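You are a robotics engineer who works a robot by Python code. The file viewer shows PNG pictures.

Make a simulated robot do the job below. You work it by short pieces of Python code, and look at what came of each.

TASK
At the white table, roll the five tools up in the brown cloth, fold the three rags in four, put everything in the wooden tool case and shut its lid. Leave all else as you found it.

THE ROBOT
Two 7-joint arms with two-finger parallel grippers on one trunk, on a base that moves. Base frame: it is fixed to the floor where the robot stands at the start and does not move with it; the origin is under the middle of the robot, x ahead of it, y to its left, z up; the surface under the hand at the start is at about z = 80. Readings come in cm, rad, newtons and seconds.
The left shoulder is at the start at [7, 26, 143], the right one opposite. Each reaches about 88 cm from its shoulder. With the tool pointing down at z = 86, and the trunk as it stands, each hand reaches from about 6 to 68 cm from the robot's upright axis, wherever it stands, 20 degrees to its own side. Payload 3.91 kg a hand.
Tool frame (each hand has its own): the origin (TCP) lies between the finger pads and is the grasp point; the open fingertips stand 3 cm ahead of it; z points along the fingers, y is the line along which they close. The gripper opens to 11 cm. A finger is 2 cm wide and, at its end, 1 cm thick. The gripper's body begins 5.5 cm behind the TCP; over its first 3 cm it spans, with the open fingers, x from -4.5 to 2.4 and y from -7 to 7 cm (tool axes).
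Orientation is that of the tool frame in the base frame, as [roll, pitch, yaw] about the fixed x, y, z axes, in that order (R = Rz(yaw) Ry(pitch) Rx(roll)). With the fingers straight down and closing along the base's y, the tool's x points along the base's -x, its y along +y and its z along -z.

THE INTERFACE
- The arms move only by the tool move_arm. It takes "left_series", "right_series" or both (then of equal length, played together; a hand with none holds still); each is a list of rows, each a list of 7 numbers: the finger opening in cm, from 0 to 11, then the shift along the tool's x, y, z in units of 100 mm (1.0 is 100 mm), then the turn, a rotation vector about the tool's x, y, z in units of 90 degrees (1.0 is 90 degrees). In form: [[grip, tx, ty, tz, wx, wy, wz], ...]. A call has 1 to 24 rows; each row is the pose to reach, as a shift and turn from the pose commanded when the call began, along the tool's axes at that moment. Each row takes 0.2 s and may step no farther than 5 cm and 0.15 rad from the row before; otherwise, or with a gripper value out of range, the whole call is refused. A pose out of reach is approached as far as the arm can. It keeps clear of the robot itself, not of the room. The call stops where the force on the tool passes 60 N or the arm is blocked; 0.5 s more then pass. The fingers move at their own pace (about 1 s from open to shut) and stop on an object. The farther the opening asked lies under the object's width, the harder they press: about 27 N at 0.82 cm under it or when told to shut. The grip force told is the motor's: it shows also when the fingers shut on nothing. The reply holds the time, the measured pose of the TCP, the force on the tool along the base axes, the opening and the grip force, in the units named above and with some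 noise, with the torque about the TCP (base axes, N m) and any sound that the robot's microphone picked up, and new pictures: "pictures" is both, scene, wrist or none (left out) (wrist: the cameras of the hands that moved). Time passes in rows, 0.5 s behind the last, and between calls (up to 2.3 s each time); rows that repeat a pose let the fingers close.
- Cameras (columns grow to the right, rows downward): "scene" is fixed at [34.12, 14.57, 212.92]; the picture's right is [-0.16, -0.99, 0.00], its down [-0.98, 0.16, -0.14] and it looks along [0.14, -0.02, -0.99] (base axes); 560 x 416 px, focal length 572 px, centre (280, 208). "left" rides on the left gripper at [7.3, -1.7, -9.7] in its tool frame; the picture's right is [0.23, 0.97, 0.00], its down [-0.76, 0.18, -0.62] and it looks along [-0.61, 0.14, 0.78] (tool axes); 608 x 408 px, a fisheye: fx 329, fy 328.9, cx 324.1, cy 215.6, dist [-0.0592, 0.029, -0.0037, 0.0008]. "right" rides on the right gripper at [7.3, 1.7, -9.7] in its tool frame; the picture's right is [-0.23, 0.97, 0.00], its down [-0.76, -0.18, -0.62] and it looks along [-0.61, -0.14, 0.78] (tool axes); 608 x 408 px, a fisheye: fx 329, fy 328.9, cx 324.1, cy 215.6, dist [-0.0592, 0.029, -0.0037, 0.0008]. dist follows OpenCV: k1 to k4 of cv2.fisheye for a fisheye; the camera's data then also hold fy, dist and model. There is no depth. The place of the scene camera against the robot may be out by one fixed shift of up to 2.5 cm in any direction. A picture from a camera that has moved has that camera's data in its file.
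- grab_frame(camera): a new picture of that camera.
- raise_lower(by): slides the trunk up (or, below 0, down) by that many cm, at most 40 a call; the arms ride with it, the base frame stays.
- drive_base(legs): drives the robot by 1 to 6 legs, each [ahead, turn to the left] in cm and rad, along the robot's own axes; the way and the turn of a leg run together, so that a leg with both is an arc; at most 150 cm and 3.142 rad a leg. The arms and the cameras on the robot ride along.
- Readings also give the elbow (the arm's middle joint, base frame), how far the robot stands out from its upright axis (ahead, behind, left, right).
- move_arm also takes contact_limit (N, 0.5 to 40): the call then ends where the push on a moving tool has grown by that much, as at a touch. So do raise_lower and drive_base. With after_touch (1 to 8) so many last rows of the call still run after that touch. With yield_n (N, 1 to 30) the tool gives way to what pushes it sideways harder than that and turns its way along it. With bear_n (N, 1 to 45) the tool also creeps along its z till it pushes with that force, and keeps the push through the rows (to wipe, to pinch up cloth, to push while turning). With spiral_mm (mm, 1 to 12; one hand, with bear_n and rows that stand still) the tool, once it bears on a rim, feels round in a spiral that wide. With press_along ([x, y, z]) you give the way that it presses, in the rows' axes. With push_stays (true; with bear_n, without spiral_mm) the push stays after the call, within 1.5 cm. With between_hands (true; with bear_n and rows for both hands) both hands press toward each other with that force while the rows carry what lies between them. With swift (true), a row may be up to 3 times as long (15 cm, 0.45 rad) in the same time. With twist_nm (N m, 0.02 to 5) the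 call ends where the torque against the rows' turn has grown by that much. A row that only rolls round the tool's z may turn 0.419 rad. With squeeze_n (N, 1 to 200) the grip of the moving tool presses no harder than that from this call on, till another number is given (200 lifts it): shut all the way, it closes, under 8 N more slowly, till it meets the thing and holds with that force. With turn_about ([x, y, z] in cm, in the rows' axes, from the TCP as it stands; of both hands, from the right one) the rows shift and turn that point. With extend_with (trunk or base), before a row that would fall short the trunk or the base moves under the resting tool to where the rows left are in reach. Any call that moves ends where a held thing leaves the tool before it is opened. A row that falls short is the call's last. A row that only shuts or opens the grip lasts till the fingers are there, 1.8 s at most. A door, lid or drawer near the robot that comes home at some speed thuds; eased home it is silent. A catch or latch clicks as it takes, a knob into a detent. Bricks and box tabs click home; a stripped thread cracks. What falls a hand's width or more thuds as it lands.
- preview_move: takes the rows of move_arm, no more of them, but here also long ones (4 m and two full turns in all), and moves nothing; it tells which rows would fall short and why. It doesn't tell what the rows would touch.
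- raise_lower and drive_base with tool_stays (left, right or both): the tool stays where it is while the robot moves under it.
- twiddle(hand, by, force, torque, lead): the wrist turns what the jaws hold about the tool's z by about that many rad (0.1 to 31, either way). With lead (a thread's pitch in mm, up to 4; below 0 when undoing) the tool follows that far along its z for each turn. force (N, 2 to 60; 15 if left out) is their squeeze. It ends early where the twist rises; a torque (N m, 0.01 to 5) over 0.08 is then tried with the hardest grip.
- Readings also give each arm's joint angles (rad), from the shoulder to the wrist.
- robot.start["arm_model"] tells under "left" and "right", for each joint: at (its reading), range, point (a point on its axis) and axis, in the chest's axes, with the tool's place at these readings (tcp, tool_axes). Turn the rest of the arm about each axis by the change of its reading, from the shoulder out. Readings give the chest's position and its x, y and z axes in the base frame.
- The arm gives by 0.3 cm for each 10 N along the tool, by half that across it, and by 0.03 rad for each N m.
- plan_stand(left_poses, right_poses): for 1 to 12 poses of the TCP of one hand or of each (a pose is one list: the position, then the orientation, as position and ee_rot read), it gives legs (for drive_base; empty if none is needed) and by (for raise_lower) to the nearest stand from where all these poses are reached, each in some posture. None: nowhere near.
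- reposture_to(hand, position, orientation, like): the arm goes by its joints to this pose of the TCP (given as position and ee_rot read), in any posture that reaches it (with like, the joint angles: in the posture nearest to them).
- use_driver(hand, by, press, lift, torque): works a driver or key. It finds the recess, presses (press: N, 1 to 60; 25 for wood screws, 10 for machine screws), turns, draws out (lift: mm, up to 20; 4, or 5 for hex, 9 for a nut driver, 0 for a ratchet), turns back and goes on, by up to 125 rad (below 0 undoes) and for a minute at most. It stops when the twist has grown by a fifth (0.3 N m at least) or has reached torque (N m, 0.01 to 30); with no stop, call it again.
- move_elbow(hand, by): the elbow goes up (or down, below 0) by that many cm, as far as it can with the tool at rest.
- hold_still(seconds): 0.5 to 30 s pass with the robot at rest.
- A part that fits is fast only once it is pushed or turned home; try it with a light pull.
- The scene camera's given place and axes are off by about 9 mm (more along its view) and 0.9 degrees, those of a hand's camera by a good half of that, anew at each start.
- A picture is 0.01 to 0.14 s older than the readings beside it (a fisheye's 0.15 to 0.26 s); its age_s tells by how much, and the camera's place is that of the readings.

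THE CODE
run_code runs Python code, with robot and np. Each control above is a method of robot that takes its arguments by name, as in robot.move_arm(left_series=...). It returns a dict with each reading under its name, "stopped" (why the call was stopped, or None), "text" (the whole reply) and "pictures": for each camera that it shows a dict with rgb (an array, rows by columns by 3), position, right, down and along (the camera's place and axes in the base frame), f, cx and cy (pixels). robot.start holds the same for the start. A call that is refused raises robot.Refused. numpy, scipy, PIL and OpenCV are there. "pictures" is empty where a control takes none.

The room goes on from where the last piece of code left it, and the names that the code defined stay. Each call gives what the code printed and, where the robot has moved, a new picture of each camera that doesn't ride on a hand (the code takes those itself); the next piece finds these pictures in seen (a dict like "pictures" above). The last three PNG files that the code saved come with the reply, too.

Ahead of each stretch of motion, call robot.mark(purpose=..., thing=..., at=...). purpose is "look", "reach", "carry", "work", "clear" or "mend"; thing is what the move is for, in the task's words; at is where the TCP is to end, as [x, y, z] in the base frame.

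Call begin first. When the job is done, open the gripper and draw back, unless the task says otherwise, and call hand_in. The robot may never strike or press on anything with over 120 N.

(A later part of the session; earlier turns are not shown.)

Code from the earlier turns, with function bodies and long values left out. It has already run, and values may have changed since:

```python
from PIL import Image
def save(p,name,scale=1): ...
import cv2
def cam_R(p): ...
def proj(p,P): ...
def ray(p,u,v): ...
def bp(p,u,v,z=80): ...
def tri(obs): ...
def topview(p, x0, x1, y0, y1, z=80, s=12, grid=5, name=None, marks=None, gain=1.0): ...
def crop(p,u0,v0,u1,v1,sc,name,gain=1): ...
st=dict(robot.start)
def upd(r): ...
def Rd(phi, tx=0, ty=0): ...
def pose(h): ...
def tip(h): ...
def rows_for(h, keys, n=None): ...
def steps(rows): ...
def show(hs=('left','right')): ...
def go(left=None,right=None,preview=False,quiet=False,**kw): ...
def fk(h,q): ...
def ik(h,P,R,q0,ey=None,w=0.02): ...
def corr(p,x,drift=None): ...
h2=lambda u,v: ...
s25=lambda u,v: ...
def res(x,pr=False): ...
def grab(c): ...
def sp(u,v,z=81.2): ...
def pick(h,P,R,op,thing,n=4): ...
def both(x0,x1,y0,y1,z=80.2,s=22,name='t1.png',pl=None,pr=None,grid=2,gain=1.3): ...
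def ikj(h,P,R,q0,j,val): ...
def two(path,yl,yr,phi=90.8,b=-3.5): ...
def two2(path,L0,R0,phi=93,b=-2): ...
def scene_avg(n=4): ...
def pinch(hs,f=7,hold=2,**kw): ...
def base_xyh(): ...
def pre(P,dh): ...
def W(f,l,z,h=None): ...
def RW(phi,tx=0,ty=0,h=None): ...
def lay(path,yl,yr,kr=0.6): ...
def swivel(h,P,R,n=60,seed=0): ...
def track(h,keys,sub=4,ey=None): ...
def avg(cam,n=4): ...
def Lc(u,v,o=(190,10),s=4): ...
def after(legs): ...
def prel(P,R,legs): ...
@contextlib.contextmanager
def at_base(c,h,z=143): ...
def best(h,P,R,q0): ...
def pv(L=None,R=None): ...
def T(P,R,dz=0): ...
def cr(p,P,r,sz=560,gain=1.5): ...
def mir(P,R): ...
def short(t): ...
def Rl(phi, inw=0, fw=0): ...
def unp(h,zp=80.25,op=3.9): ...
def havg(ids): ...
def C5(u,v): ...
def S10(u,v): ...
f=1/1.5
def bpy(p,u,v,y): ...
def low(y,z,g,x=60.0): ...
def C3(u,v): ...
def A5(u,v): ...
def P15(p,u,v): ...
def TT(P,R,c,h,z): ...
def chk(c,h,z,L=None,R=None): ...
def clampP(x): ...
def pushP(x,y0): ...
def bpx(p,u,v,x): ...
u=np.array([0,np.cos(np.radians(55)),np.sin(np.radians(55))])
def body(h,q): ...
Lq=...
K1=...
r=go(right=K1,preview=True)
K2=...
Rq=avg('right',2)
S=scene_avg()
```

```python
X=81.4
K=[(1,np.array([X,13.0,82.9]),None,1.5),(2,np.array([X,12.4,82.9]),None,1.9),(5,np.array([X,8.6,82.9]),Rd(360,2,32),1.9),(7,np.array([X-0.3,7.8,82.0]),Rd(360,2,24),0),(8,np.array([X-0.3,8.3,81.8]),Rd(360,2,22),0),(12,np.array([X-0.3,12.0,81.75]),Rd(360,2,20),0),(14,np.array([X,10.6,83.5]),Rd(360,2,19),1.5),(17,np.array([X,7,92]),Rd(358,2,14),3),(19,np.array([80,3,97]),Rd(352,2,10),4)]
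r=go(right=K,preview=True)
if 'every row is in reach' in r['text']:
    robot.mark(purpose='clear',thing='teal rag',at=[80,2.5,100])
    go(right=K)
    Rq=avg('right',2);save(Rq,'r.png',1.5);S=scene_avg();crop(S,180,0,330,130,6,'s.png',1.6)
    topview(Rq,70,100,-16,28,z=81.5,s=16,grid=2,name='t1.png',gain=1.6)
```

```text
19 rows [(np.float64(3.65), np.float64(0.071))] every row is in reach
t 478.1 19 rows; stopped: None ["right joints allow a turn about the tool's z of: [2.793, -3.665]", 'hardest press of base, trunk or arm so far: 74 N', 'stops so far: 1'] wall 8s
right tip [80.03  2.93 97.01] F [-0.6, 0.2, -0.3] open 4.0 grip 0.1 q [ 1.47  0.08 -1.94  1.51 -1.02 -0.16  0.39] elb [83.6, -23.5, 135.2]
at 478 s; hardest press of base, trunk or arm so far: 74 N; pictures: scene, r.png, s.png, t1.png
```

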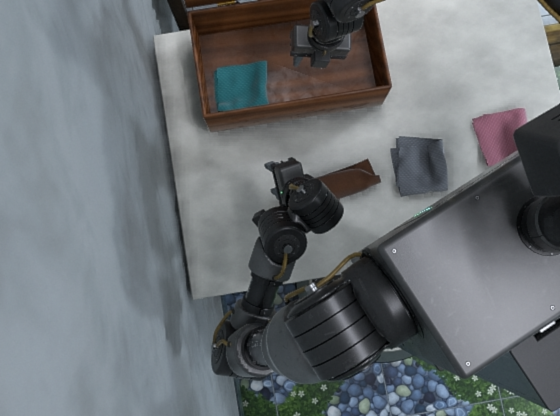

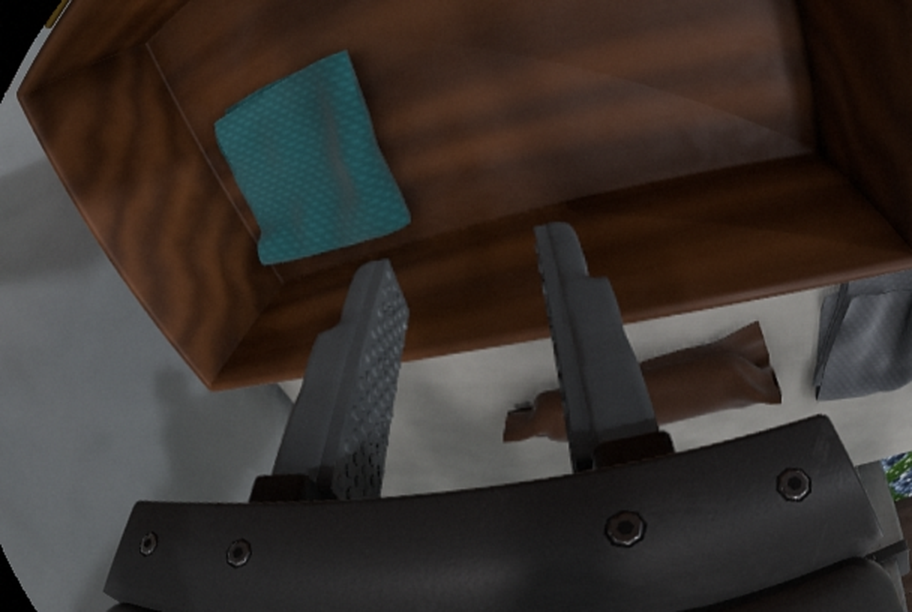

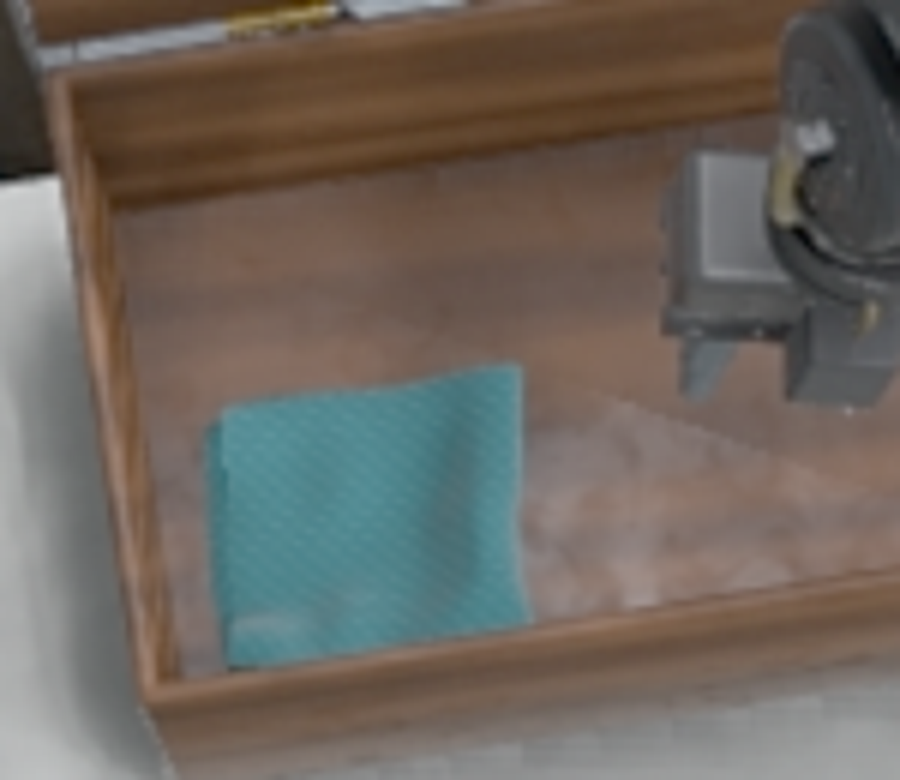

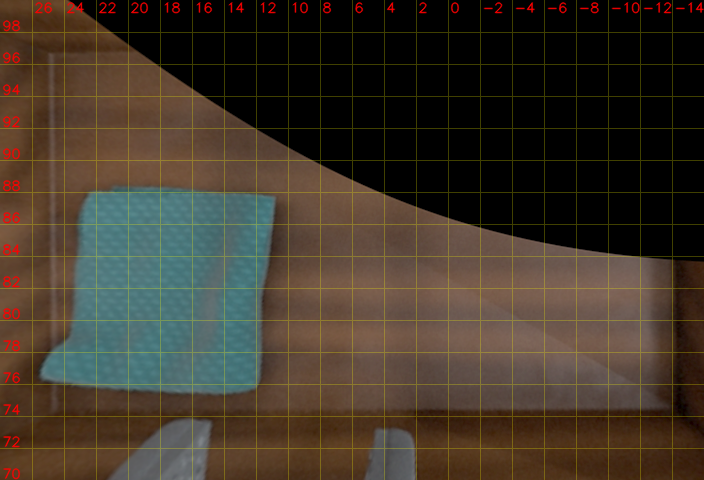

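```python
R0=Rl(270,0)
Rc=Rd(360,0,55)
seq=[(np.array([76,-14,97]),Rd(330,3,6)),(np.array([65,-29,89]),Rd(285,0,0)),(np.array([61.2,-32.3,84]),R0),(np.array([61.2,-32.7,80.05]),R0),(np.array([61.2,-40,80.05]),R0),(np.array([61.2,-49,80.05]),R0),(np.array([61.5,-49,87]),Rd(282,0,4)),(np.array([61,-56.5,88.5]),Rd(310,3,25)),(np.array([61,-62,86.5]),Rd(350,5,47)),(np.array([60.5,-62.8,82.8]),Rc),(low(-62.6,76.3,7.5,60),Rc),(low(-58.9,76.3,7.5,60),Rc),(low(-56.5,81.2,7.5,60),Rc),(np.array([60,-56.8,82.4]),Rc),(np.array([62,-55,86]),Rd(360,2,44)),(np.array([68,-50,92]),Rd(360,4,26)),(np.array([80,-36,99]),Rd(360,4,14)),(np.array([84,-20,105]),Rd(360,3,12))]
print(pv(None,seq))
track('right',[(0,p_,R_) for p_,R_ in seq])
```

```text
every row is in reach
[ 76. -14.  97.] q [ 1.46  0.4  -1.98  2.07 -1.13 -0.39  0.97] e 0.00 elb [ 86.5 -35.4 135. ]
[ 65. -29.  89.] q [ 1.18  0.56 -2.17  2.29 -1.13 -0.77  1.81] e 0.00 elb [ 83.9 -42.6 125.8]
[ 61.2 -32.3  84. ] q [ 0.99  0.63 -2.19  2.21 -0.97 -0.93  1.84] e 0.00 elb [ 80.6 -46.8 121. ]
[ 61.2 -32.7  80. ] q [ 0.9   0.66 -2.18  2.07 -0.78 -0.92  1.6 ] e 0.00 elb [ 79.  -48.5 119.3]
[ 61.2 -40.   80. ] q [ 0.86  0.9  -2.24  2.1  -0.46 -0.91  1.19] e 0.00 elb [ 76.6 -57.2 122. ]
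[ 61.2 -49.   80. ] q [ 0.79  1.15 -2.3   2.05 -0.14 -0.77  0.79] e 0.00 elb [ 72.5 -64.8 126.3]
[ 61.5 -49.   87. ] q [ 0.91  1.36 -2.3   2.25 -0.21 -0.74  0.49] e 0.00 elb [ 69.7 -69.2 132.3]
[ 61.  -56.5  88.5] q [ 0.78  1.61 -2.41  1.98  0.26  0.02 -0.38] e 0.00 elb [ 62.8 -73.7 138.2]
[ 61.  -62.   86.5] q [ 0.22  1.29 -2.39  1.25  1.2   0.56 -0.56] e 0.00 elb [ 63.7 -71.  127.3]
[ 60.5 -62.8  82.8] q [-0.33  1.02 -1.51  0.64  1.27  1.09 -0.36] e 0.00 elb [ 54.8 -69.4 118.9]
[ 60.  -60.4  79.4] q [-0.29  0.93 -1.52  0.56  1.2   1.09 -0.41] e 0.00 elb [ 54.  -67.4 116.1]
[ 60.  -56.7  79.4] q [-0.06  1.02 -1.98  0.84  1.22  0.77 -0.5 ] e 0.00 elb [ 58.9 -67.7 118.1]
[ 60.  -54.3  84.3] q [ 0.23  1.21 -2.27  1.31  1.05  0.65 -0.78] e 0.00 elb [ 64.2 -69.5 124.5]
[ 60.  -56.8  82.4] q [ 0.05  1.14 -2.12  1.07  1.17  0.71 -0.62] e 0.00 elb [ 61.6 -69.1 121.7]
[ 62. -55.  86.] q [ 0.48  1.4  -2.33  1.62  0.67  0.46 -1.04] e 0.00 elb [ 65.6 -71.4 131.3]
[ 68. -50.  92.] q [ 0.78  1.65 -2.04  2.12 -0.06 -0.09 -1.12] e 0.00 elb [ 63.  -73.7 139.3]
[ 80. -36.  99.] q [ 1.25  1.27 -1.73  2.25 -0.98 -0.36 -0.33] e 0.00 elb [ 75.2 -65.4 135.1]
[ 84. -20. 105.] q [ 1.47  0.78 -1.67  2.1  -1.26 -0.23  0.12] e 0.00 elb [ 85.2 -49.1 137. ]
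at 478 s; hardest press of base, trunk or arm so far: 74 N; pictures: scene
```

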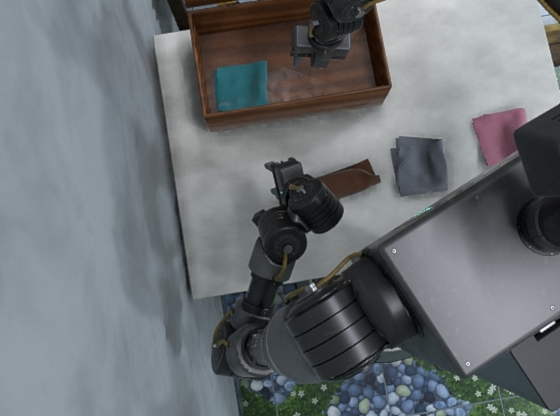

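```python
import inspect
show(['left','right'])
```

```text
left tip [56.78 14.07 97.04] F [0.5, -0.7, -0.2] open 4.51 grip 0.1 q [-0.01  0.47 -0.7   2.42 -0.54 -1.8  -0.49] elb [24.0, 24.4, 105.5]
right tip [80.03  2.93 97.01] F [-0.6, 0.2, -0.3] open 4.0 grip 0.1 q [ 1.47  0.08 -1.94  1.51 -1.02 -0.16  0.39] elb [83.6, -23.5, 135.2]
at 478 s; hardest press of base, trunk or arm so far: 74 N; pictures: none, as the robot has not moved
```

```python
p=scene_avg(4)
save(p,'s.png',1.8)
topview(p,40,102,-66,30,z=80.5,s=11,grid=5,name='t0.png',gain=1.2)
print(u)
```

```text
[0.   0.57 0.82]
at 478 s; hardest press of base, trunk or arm so far: 74 N; pictures: s.png, t0.png
```

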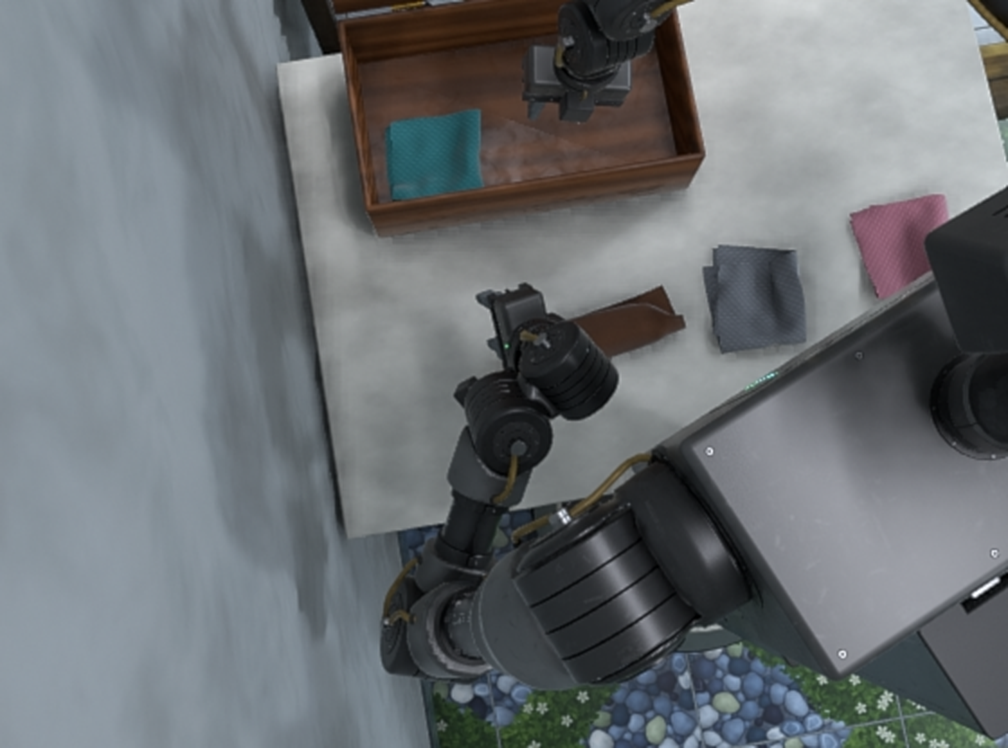

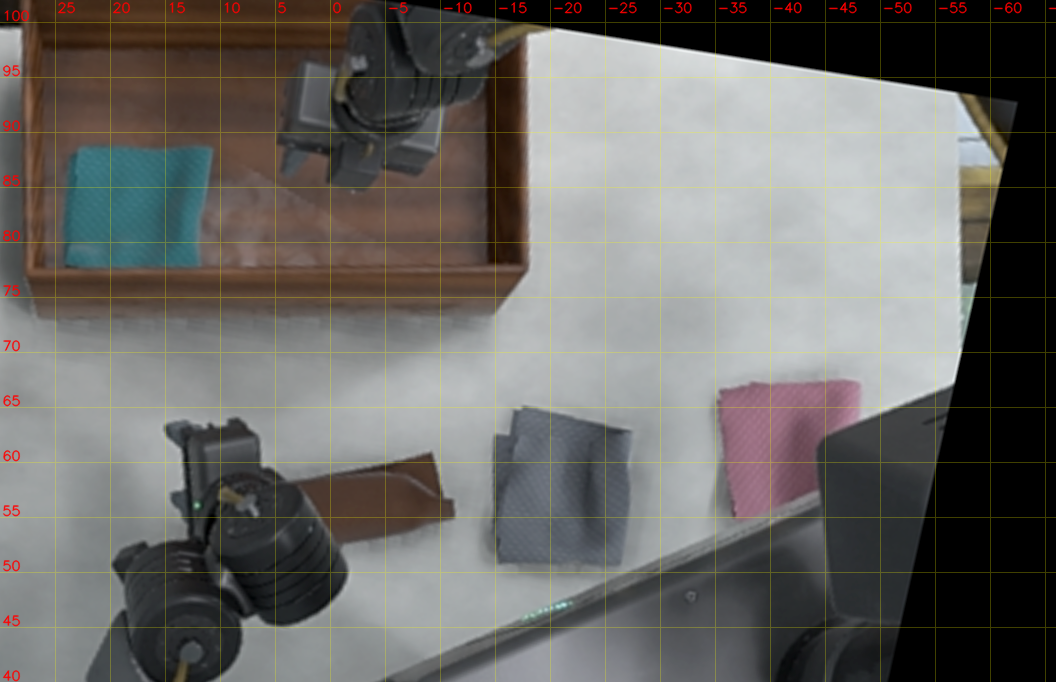

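```python
robot.mark(purpose="reach",thing="pink rag",at=[61.2,-32.3,84.5])
K=[(4,np.array([76,-14,97.]),Rd(330,3,6),5),(10,np.array([65,-29,89.]),Rd(285),6.5),(13,np.array([61.2,-32.3,83.]),Rl(270),6.5)]
go(right=K,preview=True)
go(right=K)
pr=avg('right',3);save(pr,'r.png',1.5)
topview(pr,50,72,-54,-28,z=80.4,s=30,grid=2,name='t1.png',marks=[tip('right')],gain=1.2)
```

```text
13 rows [(np.float64(4.89), np.float64(0.145))] every row is in reach
t 481.3 13 rows; stopped: None ["right joints allow a turn about the tool's z of: [1.222, -4.887]", 'hardest press of base, trunk or arm so far: 74 N', 'stops so far: 1'] wall 3s
right tip [ 61.26 -32.39  83.14] F [-0.4, 0.1, 0.2] open 6.5 grip 0.0 q [ 0.96  0.65 -2.16  2.18 -0.95 -0.93  1.79] elb [80.1, -47.6, 120.3]
at 481 s; hardest press of base, trunk or arm so far: 74 N; pictures: scene, r.png, t1.png
```

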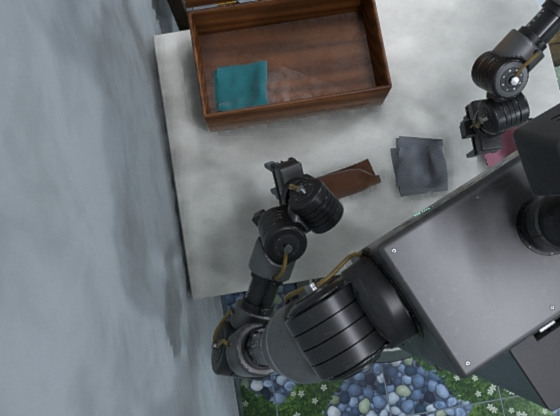

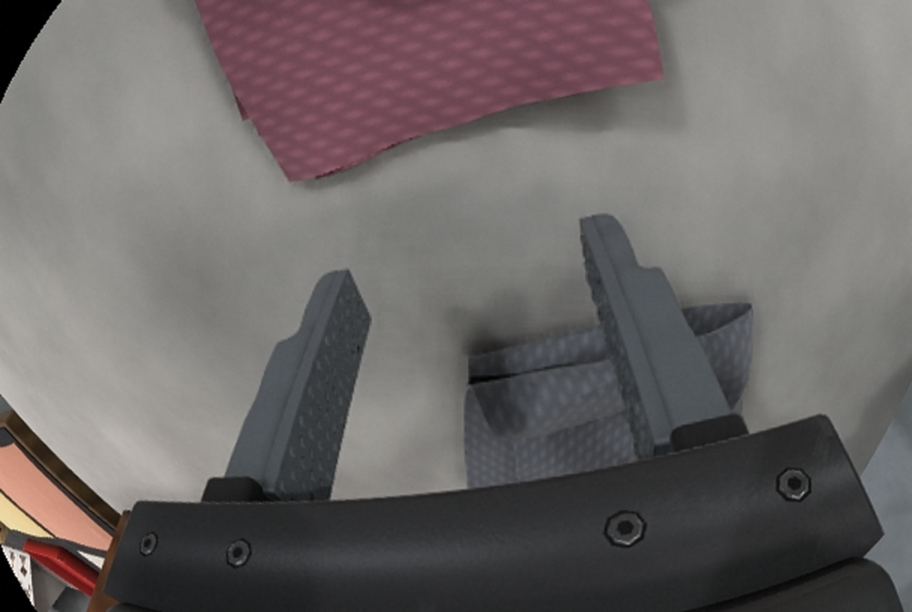

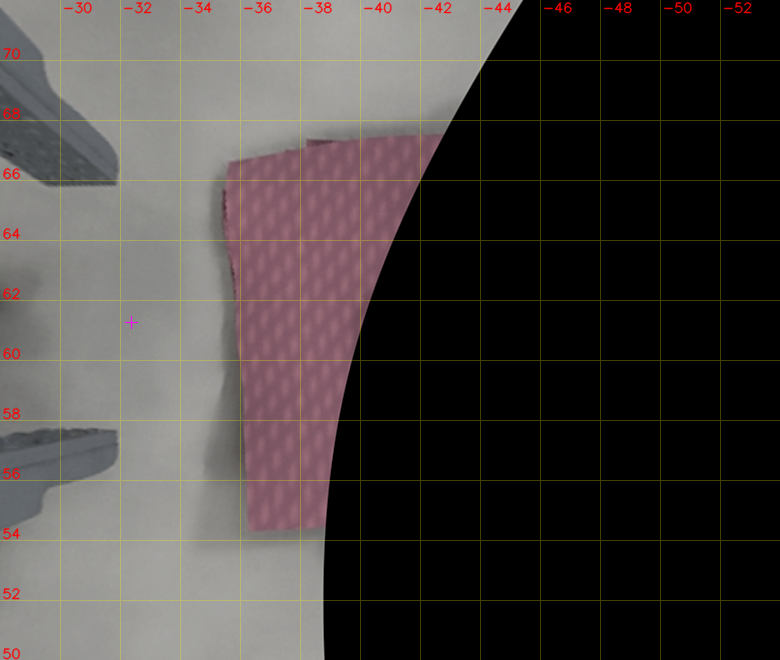

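```python
robot.mark(purpose="work",thing="pink rag",at=[61.0,-48,83.1])
K=[(2,np.array([61.0,-32.9,80.7]),Rl(270),6.5),(3,np.array([61.0,-33.5,80.15]),None,6.5),(4,np.array([61.0,-34.3,80.05]),None,6.5),(19,np.array([61.0,-48.0,80.05]),None,6.5)]
go(right=K)
pr=avg('right',3);save(pr,'r.png',1.5)
```

```text
t 485.5 19 rows; stopped: None ["right joints allow a turn about the tool's z of: [2.269, -3.84]", 'hardest press of base, trunk or arm so far: 74 N', 'stops so far: 1'] wall 12s
right tip [ 61.03 -47.98  80.06] F [0.0, 0.5, -0.1] open 6.5 grip 0.1 q [ 0.66  1.17 -2.1   2.06 -0.23 -0.8   0.78] elb [71.0, -65.6, 125.5]
at 485 s; hardest press of base, trunk or arm so far: 74 N; pictures: scene, r.png
```

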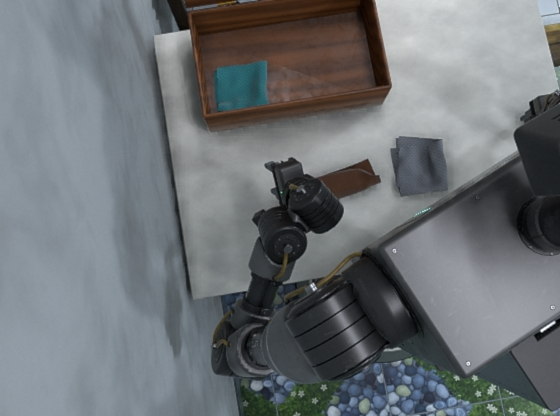

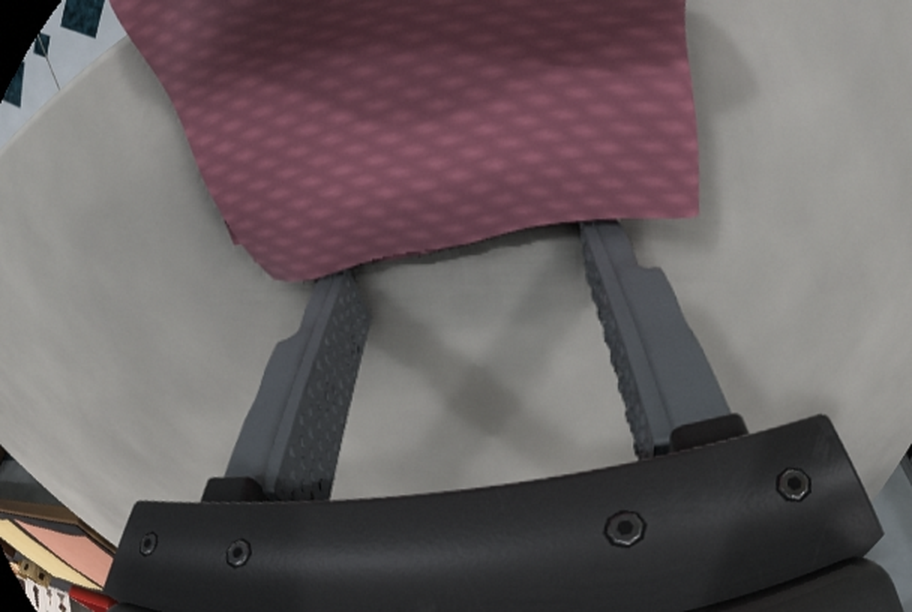

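```python
Rc=Rd(360,0,55)
robot.mark(purpose="reach",thing="pink rag",at=[60.5,-65.3,84.5])
K=[(1.5,np.array([61.0,-49.1,80.05]),None,6.5),(2.5,np.array([61.0,-48.6,80.9]),None,6.5),(4.5,np.array([61.0,-48.8,85.5]),Rd(278,0,4),6.5),(11,np.array([61,-56.5,88.5]),Rd(310,3,25),7),(18,np.array([61,-62.5,86.5]),Rd(350,5,47),8),(21,np.array([60.5,-63.5,83.3]),Rc,8)]
go(right=K,preview=True)
track('right',K)
```

```text
21 rows [(np.float64(2.78), np.float64(0.125))] every row is in reach
[ 61.  -49.1  80. ] q [ 0.65  1.19 -2.11  2.05 -0.2  -0.77  0.74] e 0.00 elb [ 70.6 -66.3 126. ]
[ 61.  -48.6  80.9] q [ 0.67  1.2  -2.11  2.09 -0.23 -0.8   0.77] e 0.00 elb [ 70.7 -66.3 126.4]
[ 61.  -48.8  85.5] q [ 0.71  1.34 -2.1   2.21 -0.2  -0.75  0.53] e 0.00 elb [ 68.9 -69.3 130.7]
[ 61.  -56.5  88.5] q [ 0.56  1.61 -2.21  1.98  0.28  0.02 -0.37] e 0.00 elb [ 63.2 -73.6 138.1]
[ 61.  -62.5  86.5] q [ 0.12  1.31 -2.23  1.24  1.14  0.61 -0.58] e 0.00 elb [ 62.8 -71.5 127.8]
[ 60.5 -63.5  83.3] q [-0.36  1.04 -1.45  0.66  1.23  1.12 -0.39] e 0.00 elb [ 54.7 -69.8 119.6]
at 485 s; hardest press of base, trunk or arm so far: 74 N; pictures: scene
```

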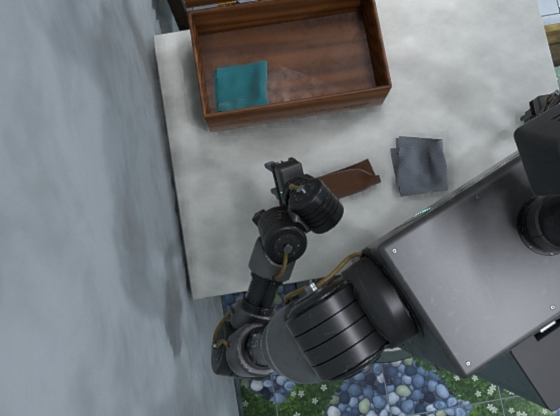

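```python
ye=-58.2
K2=K+[(22,low(-63.5,76.6,7.5,60.5),Rc,7.5),(23,low(ye-0.75,76.3,7.5,60.5),Rc,7.5),(24,low(ye-0.75,80.95,7.5,60.5),Rc,7.5),(25,low(ye+1.4,81.15,7.5,60.5),Rc,7.5),(26,low(ye+0.8,82.2,0,60.5),Rc,0)]
track('right',K2)
print(st['chest position'])
```

```text
[ 61.  -49.1  80. ] q [ 0.65  1.19 -2.11  2.05 -0.2  -0.77  0.74] e 0.00 elb [ 70.6 -66.3 126. ]
[ 61.  -48.6  80.9] q [ 0.67  1.2  -2.11  2.09 -0.23 -0.8   0.77] e 0.00 elb [ 70.7 -66.3 126.4]
[ 61.  -48.8  85.5] q [ 0.71  1.34 -2.1   2.21 -0.2  -0.75  0.53] e 0.00 elb [ 68.9 -69.3 130.7]
[ 61.  -56.5  88.5] q [ 0.56  1.61 -2.21  1.98  0.28  0.02 -0.37] e 0.00 elb [ 63.2 -73.6 138.1]
[ 61.  -62.5  86.5] q [ 0.12  1.31 -2.23  1.24  1.14  0.61 -0.58] e 0.00 elb [ 62.8 -71.5 127.8]
[ 60.5 -63.5  83.3] q [-0.36  1.04 -1.45  0.66  1.23  1.12 -0.39] e 0.00 elb [ 54.7 -69.8 119.6]
[ 60.5 -61.3  79.7] q [-0.31  0.94 -1.43  0.57  1.13  1.16 -0.45] e 0.00 elb [ 53.9 -67.7 116.4]
[ 60.5 -56.8  79.4] q [-0.07  1.04 -1.92  0.87  1.16  0.8  -0.54] e 0.00 elb [ 59.  -68.  118.5]
[ 60.5 -56.8  84. ] q [ 0.09  1.2  -2.12  1.18  1.09  0.73 -0.7 ] e 0.00 elb [ 62.5 -70.  124. ]
[ 60.5 -54.6  84.2] q [ 0.19  1.22 -2.18  1.3   1.01  0.68 -0.79] e 0.00 elb [ 63.8 -69.9 124.8]
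[ 60.5 -57.4  82.2] q [-0.    1.14 -2.01  1.04  1.13  0.77 -0.62] e 0.00 elb [ 60.9 -69.4 121.7]
[32.18, -17.33, 140.12]
at 485 s; hardest press of base, trunk or arm so far: 74 N; pictures: none, as the robot has not moved
```

```python
go(right=K)
pr=avg('right',3);save(pr,'r.png',1.5)
topview(pr,50,72,-68,-44,z=80.4,s=30,grid=2,name='t1.png',marks=[tip('right')],gain=1.2)
```

```text
t 490.2 21 rows; stopped: None ["right joints allow a turn about the tool's z of: [5.585, -2.967]", 'hardest press of base, trunk or arm so far: 74 N', 'stops so far: 1'] wall 6s
right tip [ 60.52 -63.48  83.36] F [-0.8, 0.8, -0.2] open 8.0 grip 0.0 q [-0.35  1.03 -1.46  0.62  1.27  1.13 -0.35] elb [54.5, -69.5, 119.1]
at 490 s; hardest press of base, trunk or arm so far: 74 N; pictures: scene, r.png, t1.png
```

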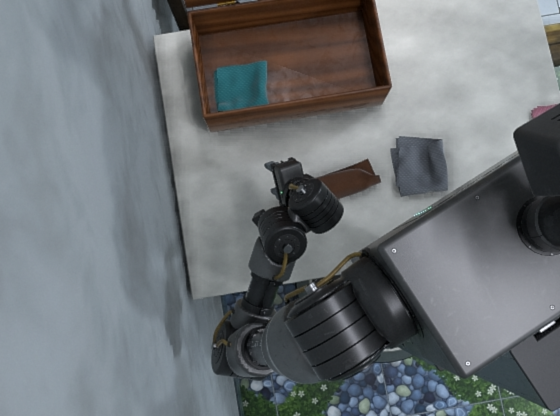

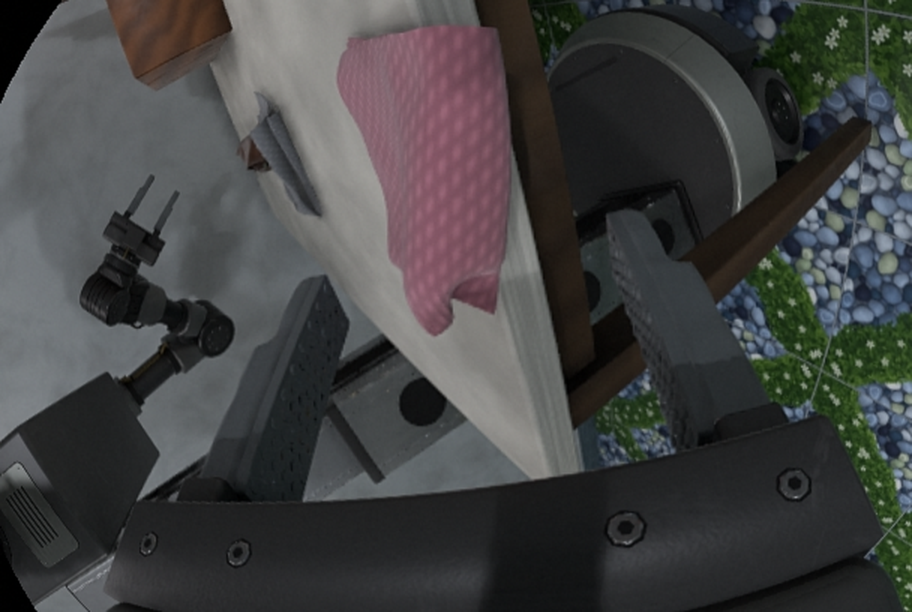

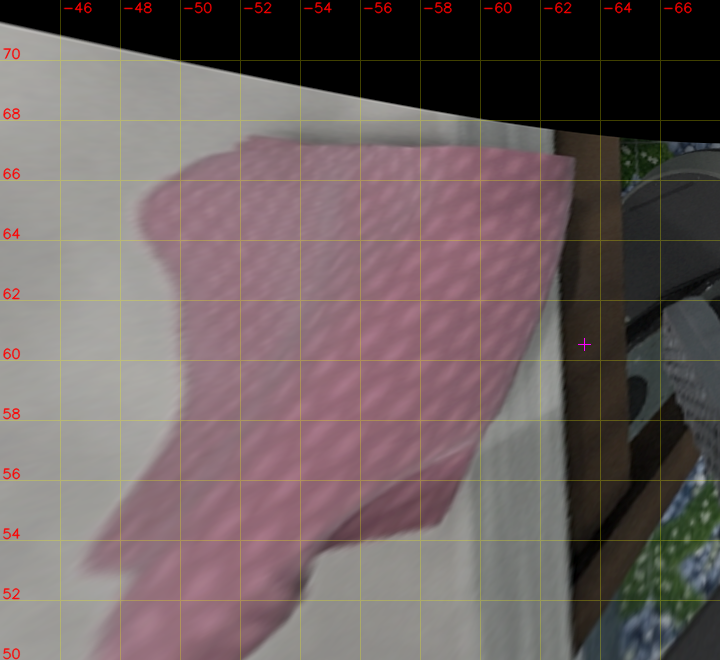

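```python
print(pr['position'])
crop(pr,200,0,400,240,4.5,'c.png',1.3)
for nm,(a,b) in {'far crease corner':(496,28),'crease mid':(512,160),'crease near low':(496,312),'near top loop':(437,333),'near top loop2':(450,300),'edge top':(505,320),'edge top2':(548,478)}.items():
    print(nm,[np.round(bp(pr,a*f,b*f,z),1) for z in (79,80,81,82,83)], np.round(bpx(pr,a*f,b*f,54.7),1))
```

```text
[ 67.75 -74.12  88.59]
far crease corner [array([ 66.6, -61.3,  79. ]), array([ 66.7, -62.6,  80. ]), array([ 66.8, -64. ,  81. ]), array([ 66.9, -65.3,  82. ]), array([ 67.1, -66.6,  83. ])] [ 54.7  65.8 -16. ]
crease mid [array([ 61.6, -60.5,  79. ]), array([ 62.3, -61.9,  80. ]), array([ 62.9, -63.3,  81. ]), array([ 63.6, -64.7,  82. ]), array([ 64.2, -66.2,  83. ])] [ 54.7 -45.   68.1]
crease near low [array([ 52.5, -56.3,  79. ]), array([ 54.1, -58.2,  80. ]), array([ 55.7, -60. ,  81. ]), array([ 57.3, -61.9,  82. ]), array([ 58.9, -63.7,  83. ])] [ 54.7 -58.9  80.4]
near top loop [array([ 45.6, -46.6,  79. ]), array([ 47.9, -49.5,  80. ]), array([ 50.2, -52.3,  81. ]), array([ 52.5, -55.2,  82. ]), array([ 54.9, -58.1,  83. ])] [ 54.7 -57.9  82.9]
near top loop2 [array([ 50.8, -51. ,  79. ]), array([ 52.6, -53.4,  80. ]), array([ 54.3, -55.8,  81. ]), array([ 56.1, -58.2,  82. ]), array([ 57.9, -60.7,  83. ])] [ 54.7 -56.3  81.2]
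edge top [array([ 52.4, -57. ,  79. ]), array([ 54. , -58.8,  80. ]), array([ 55.6, -60.6,  81. ]), array([ 57.2, -62.4,  82. ]), array([ 58.8, -64.2,  83. ])] [ 54.7 -59.6  80.5]
edge top2 [array([ 37.9, -57.5,  79. ]), array([ 41. , -59.2,  80. ]), array([ 44.1, -60.9,  81. ]), array([ 47.2, -62.7,  82. ]), array([ 50.3, -64.4,  83. ])] [ 54.7 -66.9  84.4]
at 490 s; hardest press of base, trunk or arm so far: 74 N; pictures: c.png
```

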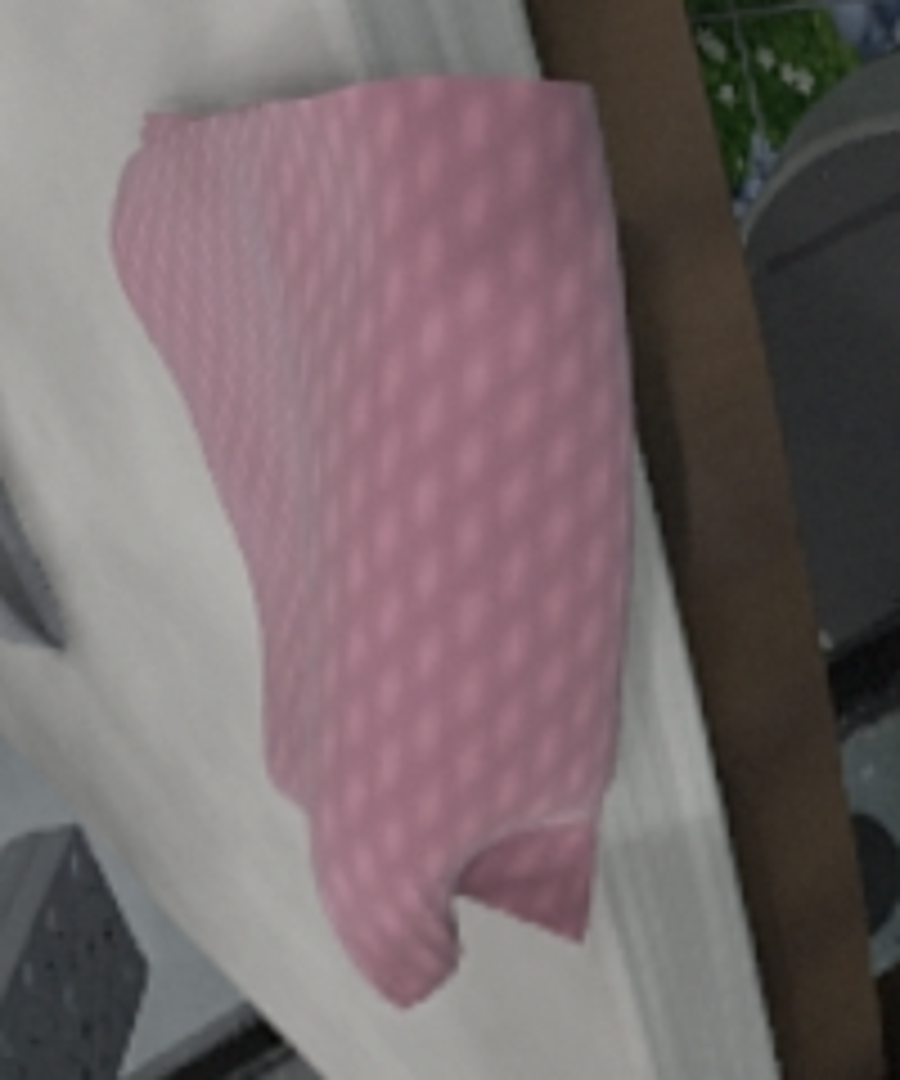

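```python
ye=-58.25;xg=61.2;g=8.5
robot.mark(purpose="reach",thing="pink rag",at=list(map(float,low(ye+1.4,81.15,7.5,xg)-3*Rc[:,2])))
K=[(3,low(-63.8,76.7,g,xg),Rc,g),(7,low(ye-0.75,76.3,g,xg),Rc,g),(10,low(ye-0.75,79.2,g,xg),Rc,g),(12,low(ye-0.75,80.95,8,xg),Rc,8),(16,low(ye+1.4,81.15,7.5,xg),Rc,7.5)]
go(right=K)
pr=avg('right',3);save(pr,'r.png',1.5)
```

```text
t 493.8 16 rows; stopped: None ["right joints allow a turn about the tool's z of: [4.014, -2.269]", 'hardest press of base, trunk or arm so far: 74 N', 'stops so far: 1'] wall 7s
right tip [ 61.22 -54.72  84.23] F [-0.4, 0.9, -0.7] open 7.6 grip 0.0 q [ 0.19  1.24 -2.15  1.31  0.97  0.69 -0.8 ] elb [63.9, -70.0, 125.2]
at 494 s; hardest press of base, trunk or arm so far: 74 N; pictures: scene, r.png
```

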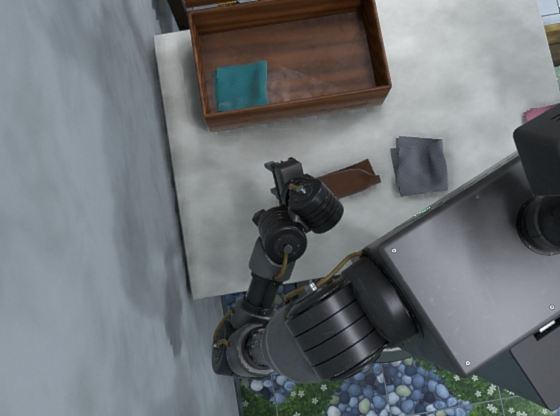

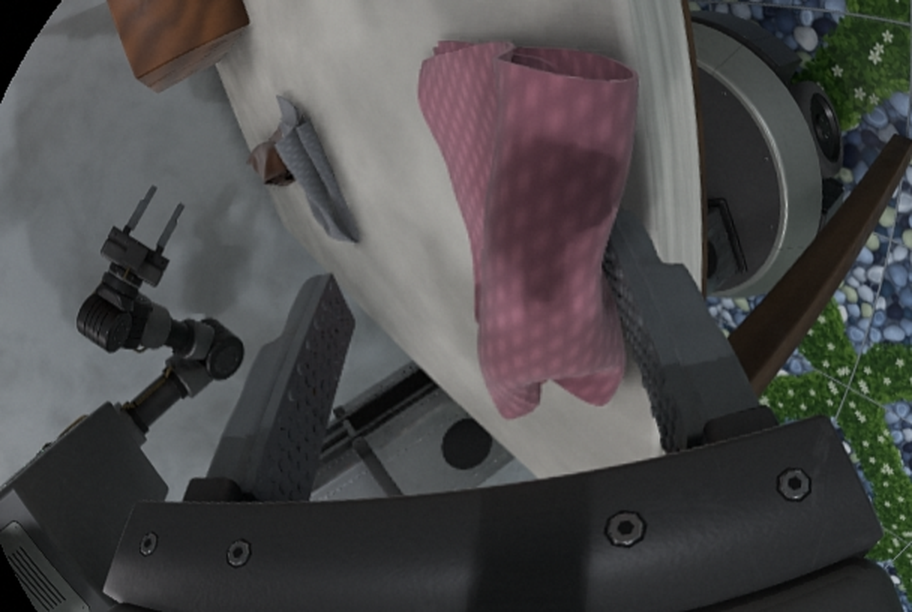

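```python
print(pr['position'])
im=pr['rgb'].copy()
P,Rm=pose('right');g=st['right_opening']
sc=4.5
a=(255*(im[0:330,260:500]/255.)**(1/1.4)).astype(np.uint8)
a=np.array(Image.fromarray(a).resize((int(240*3.3),int(330*3.3)),Image.BICUBIC))
for d in range(0,6):
    for sx in (-1,1):
        Q=tip('right')-u*g/2-d*Rm[:,2]+sx*Rm[:,0]
        uv=proj(pr,[Q])[0];cv2.circle(a,(int((uv[0]-260)*3.3),int(uv[1]*3.3)),3,(255,255,0) if sx>0 else (0,255,255),-1)
Image.fromarray(a).save('c.png')
for nm,(a_,b) in {'far crease':(637,75),'far top':(500,55),'far left corner':(440,42),'near crease low':(610,403),'near top':(512,417)}.items():
    print(nm,np.round(bpx(pr,a_*f,b*f,66.8),1),np.round(bpx(pr,a_*f,b*f,54.7),1),np.round(bp(pr,a_*f,b*f,80.4),1))
```

```text
[ 68.41 -65.37  89.51]
far crease [ 66.8 -60.6  83.4] [ 54.7 -24.4  37.4] [ 66.  -58.2  80.4]
far top [ 66.8 -55.3  82. ] [54.7 19.9 25.9] [ 66.4 -53.2  80.4]
far left corner [ 66.8 -46.6  78.4] [54.7 94.4 -4.7] [ 67.1 -49.9  80.4]
near crease low [ 66.8 -64.4  88.5] [ 54.7 -57.   81.3] [ 53.1 -56.   80.4]
near top [ 66.8 -64.1  88.9] [ 54.7 -54.7  84.2] [ 45.  -47.2  80.4]
at 494 s; hardest press of base, trunk or arm so far: 74 N; pictures: c.png
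```

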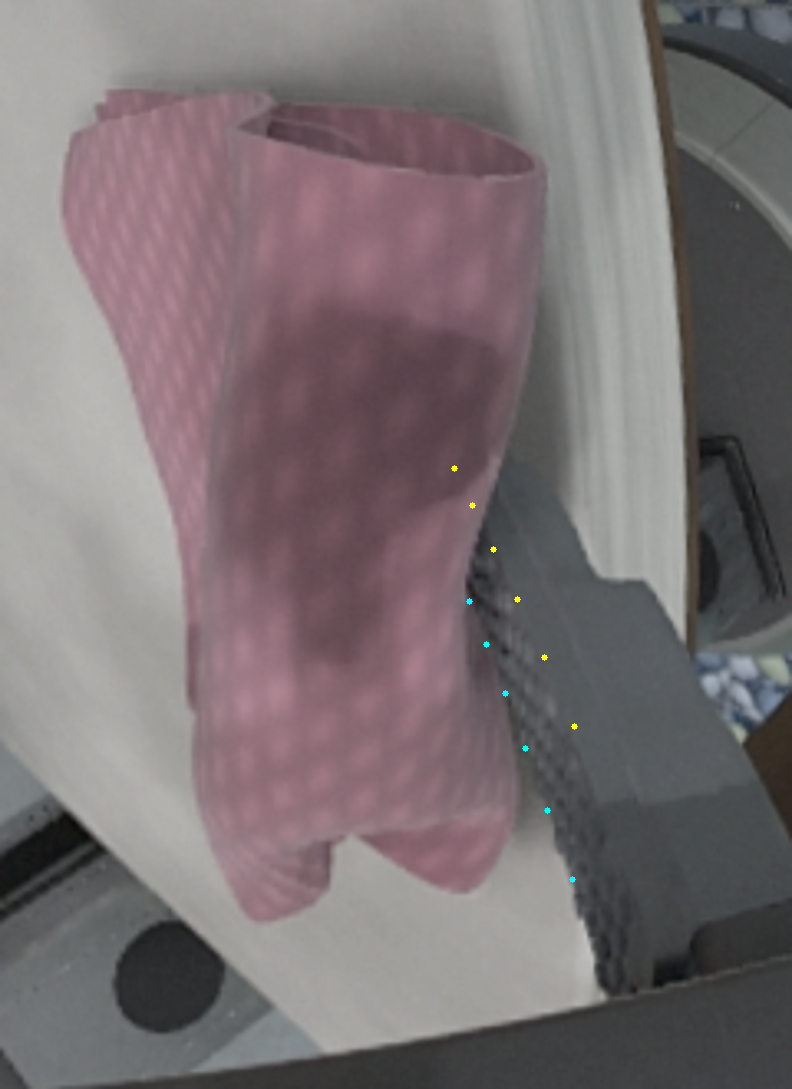

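```python
K=[(2,low(ye+1.7,81.2,6,xg),Rc,6),(4,low(ye+1.9,81.25,4.5,xg),Rc,4.5),(6,low(ye+1.9,81.35,3,xg),Rc,3),(8,low(ye+1.8,81.6,1.4,xg),Rc,1.4),(10,low(ye+1.6,82.0,0.4,xg),Rc,0),(12,low(ye+1.6,82.0,0.4,xg),Rc,0)]
go(right=K)
pr=avg('right',3);save(pr,'r.png',1.5)
```

```text
t 496.3 12 rows; stopped: None ["right joints allow a turn about the tool's z of: [5.236, -2.618]", 'hardest press of base, trunk or arm so far: 74 N', 'stops so far: 1'] wall 8s
right tip [ 61.21 -56.53  82.17] F [-0.1, 0.9, -0.6] open 0.38 grip 26.2 q [ 0.03  1.15 -2.01  1.09  1.08  0.76 -0.66] elb [61.6, -69.4, 122.1]
at 496 s; hardest press of base, trunk or arm so far: 74 N; pictures: scene, r.png
```

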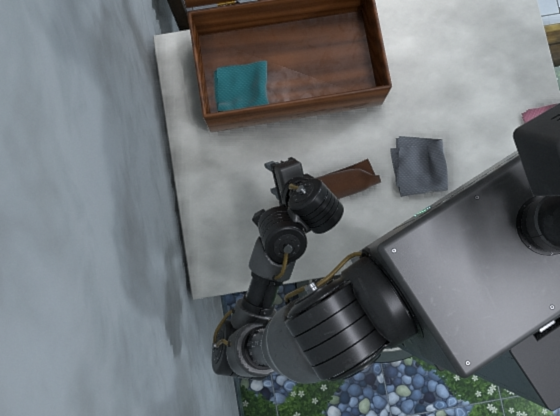

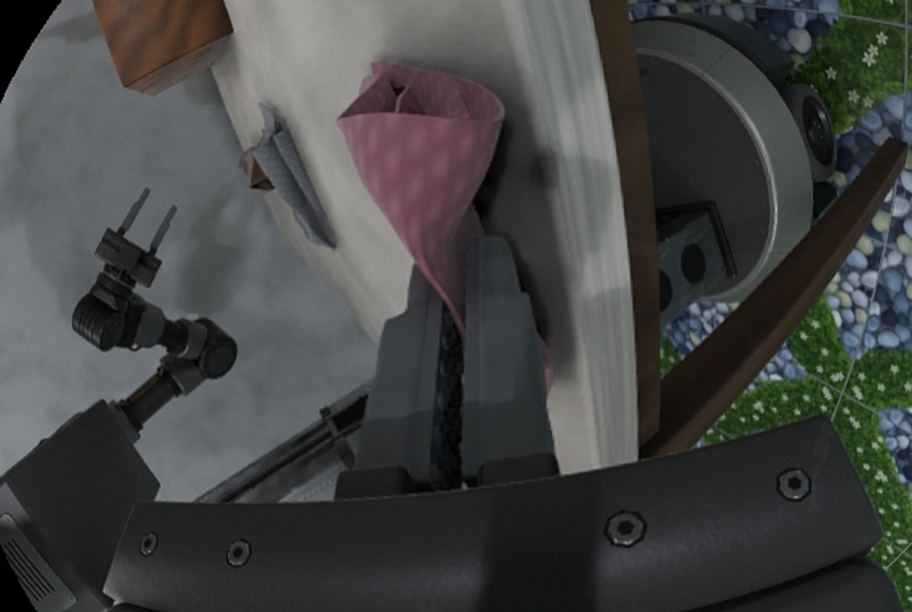

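```python
crop(pr,200,20,400,280,4,'c.png',1.4)
robot.mark(purpose="carry",thing="pink rag",at=[68,-51,95])
K=[(4,np.array([62,-55,86.]),Rd(360,0,44),0),(10,np.array([67,-51,93.]),Rd(358,2,25),0)]
go(right=K)
pr2=avg('right',3);save(pr2,'r.png',1.5)
pl=avg('left',3);save(pl,'l.png',1.5)
```

```text
t 498.7 10 rows; stopped: None ["right joints allow a turn about the tool's z of: [4.014, -1.92]", 'hardest press of base, trunk or arm so far: 74 N', 'stops so far: 1'] wall 11s
right tip [ 67.02 -51.04  93.05] F [-0.3, 0.5, -0.4] open 0.38 grip 25.5 q [ 0.58  1.69 -1.84  2.14 -0.1  -0.07 -1.07] elb [62.7, -73.8, 140.8]
at 499 s; hardest press of base, trunk or arm so far: 74 N; pictures: scene, c.png, r.png, l.png
```

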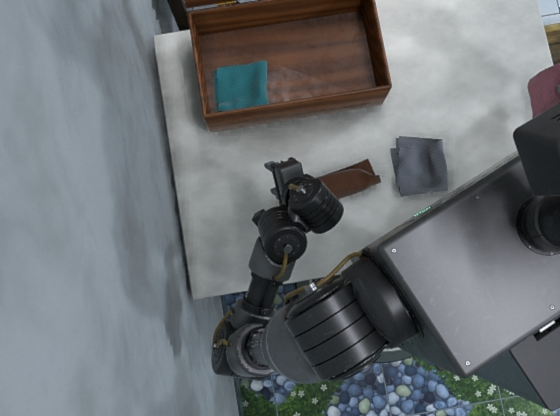

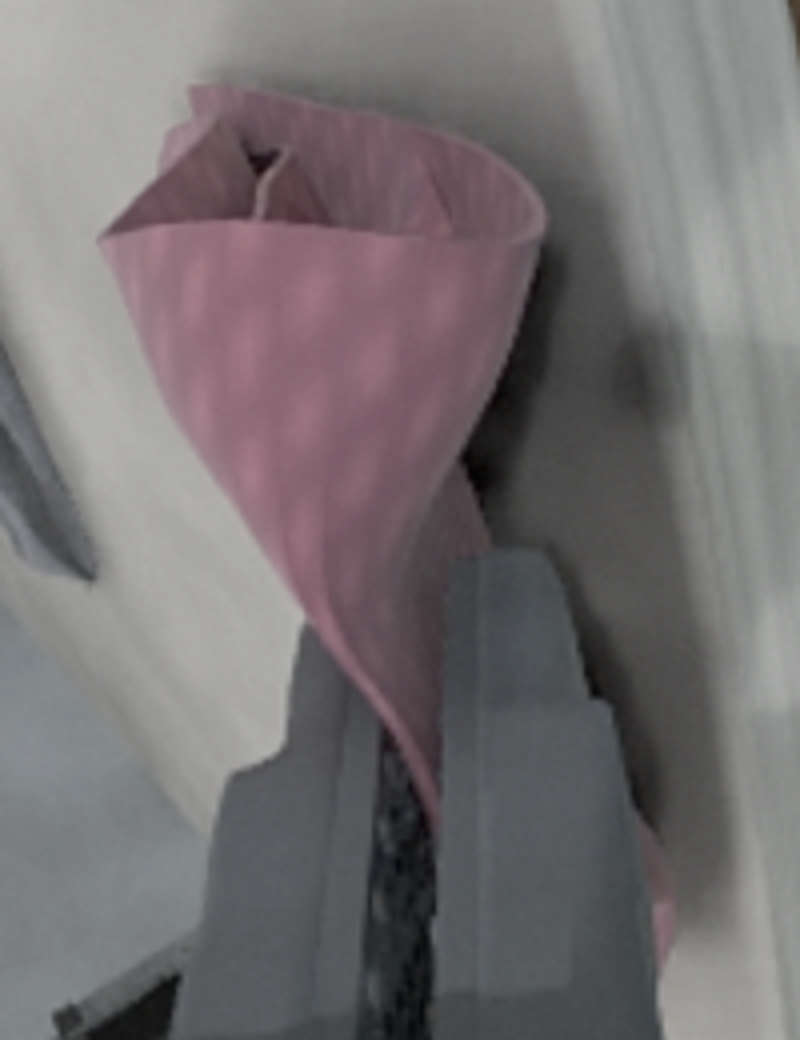

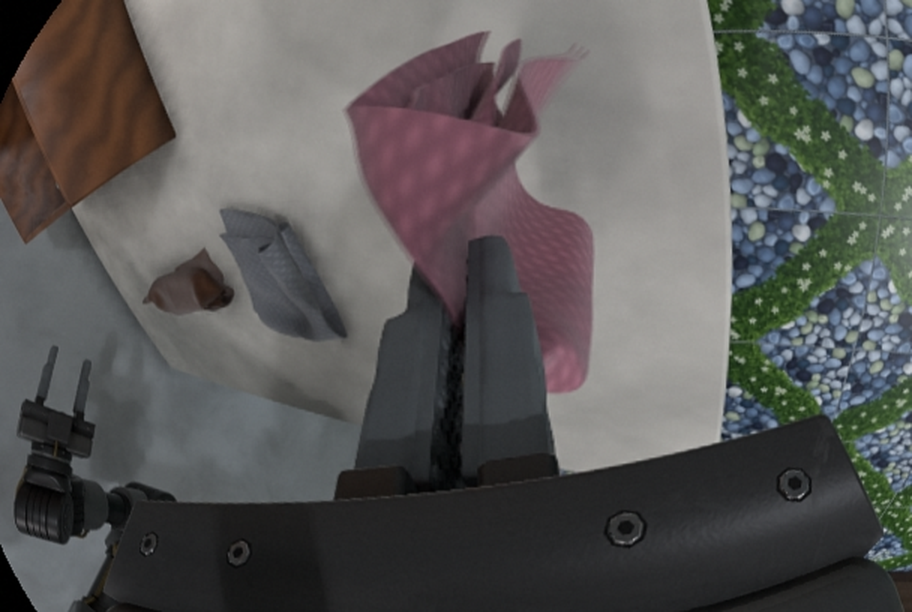

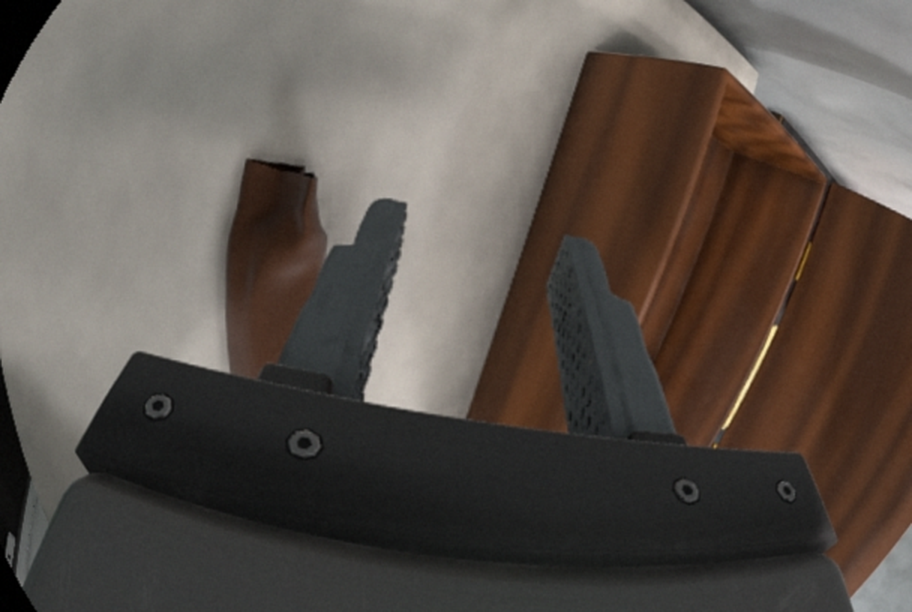

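```python
robot.mark(purpose="carry",thing="pink rag",at=[81.8,7,103])
K=[(6,np.array([78,-38,102.]),Rd(356,2,10),0),(11,np.array([82.5,-21,106.]),Rd(356,2,5),0),(17,np.array([82,-2,105.]),Rd(358,2,3),0),(22,np.array([81.8,7,100.]),Rd(360,2,3),0),(23,np.array([81.8,7.3,99.5]),Rd(360,2,3),0)]
go(right=K,preview=True)
track('right',K)
pr2=avg('right',3);save(pr2,'r.png',1.5)
```

```text
23 rows [(np.float64(3.92), np.float64(0.053))] every row is in reach
[ 78. -38. 102.] q [ 1.12  1.29 -1.43  2.36 -1.26 -0.3  -0.11] e 0.00 elb [ 74.3 -66.1 134.6]
[ 82.5 -21.  106. ] q [ 1.46  0.7  -1.59  2.13 -1.47 -0.17  0.32] e 0.00 elb [ 85.9 -46.4 136.6]
[ 82.  -2. 105.] q [ 1.49  0.17 -1.64  1.58 -1.45 -0.13  0.28] e 0.00 elb [ 84.9 -26.4 136.8]
[ 81.8   7.  100. ] q [ 1.43 -0.1  -1.74  1.12 -1.32 -0.1   0.06] e 0.00 elb [ 80.1 -17.4 134.4]
[81.8  7.3 99.5] q [ 1.43 -0.11 -1.75  1.09 -1.31 -0.09  0.05] e 0.00 elb [ 79.8 -17.  134.1]
at 500 s; hardest press of base, trunk or arm so far: 74 N; pictures: scene, r.png
```

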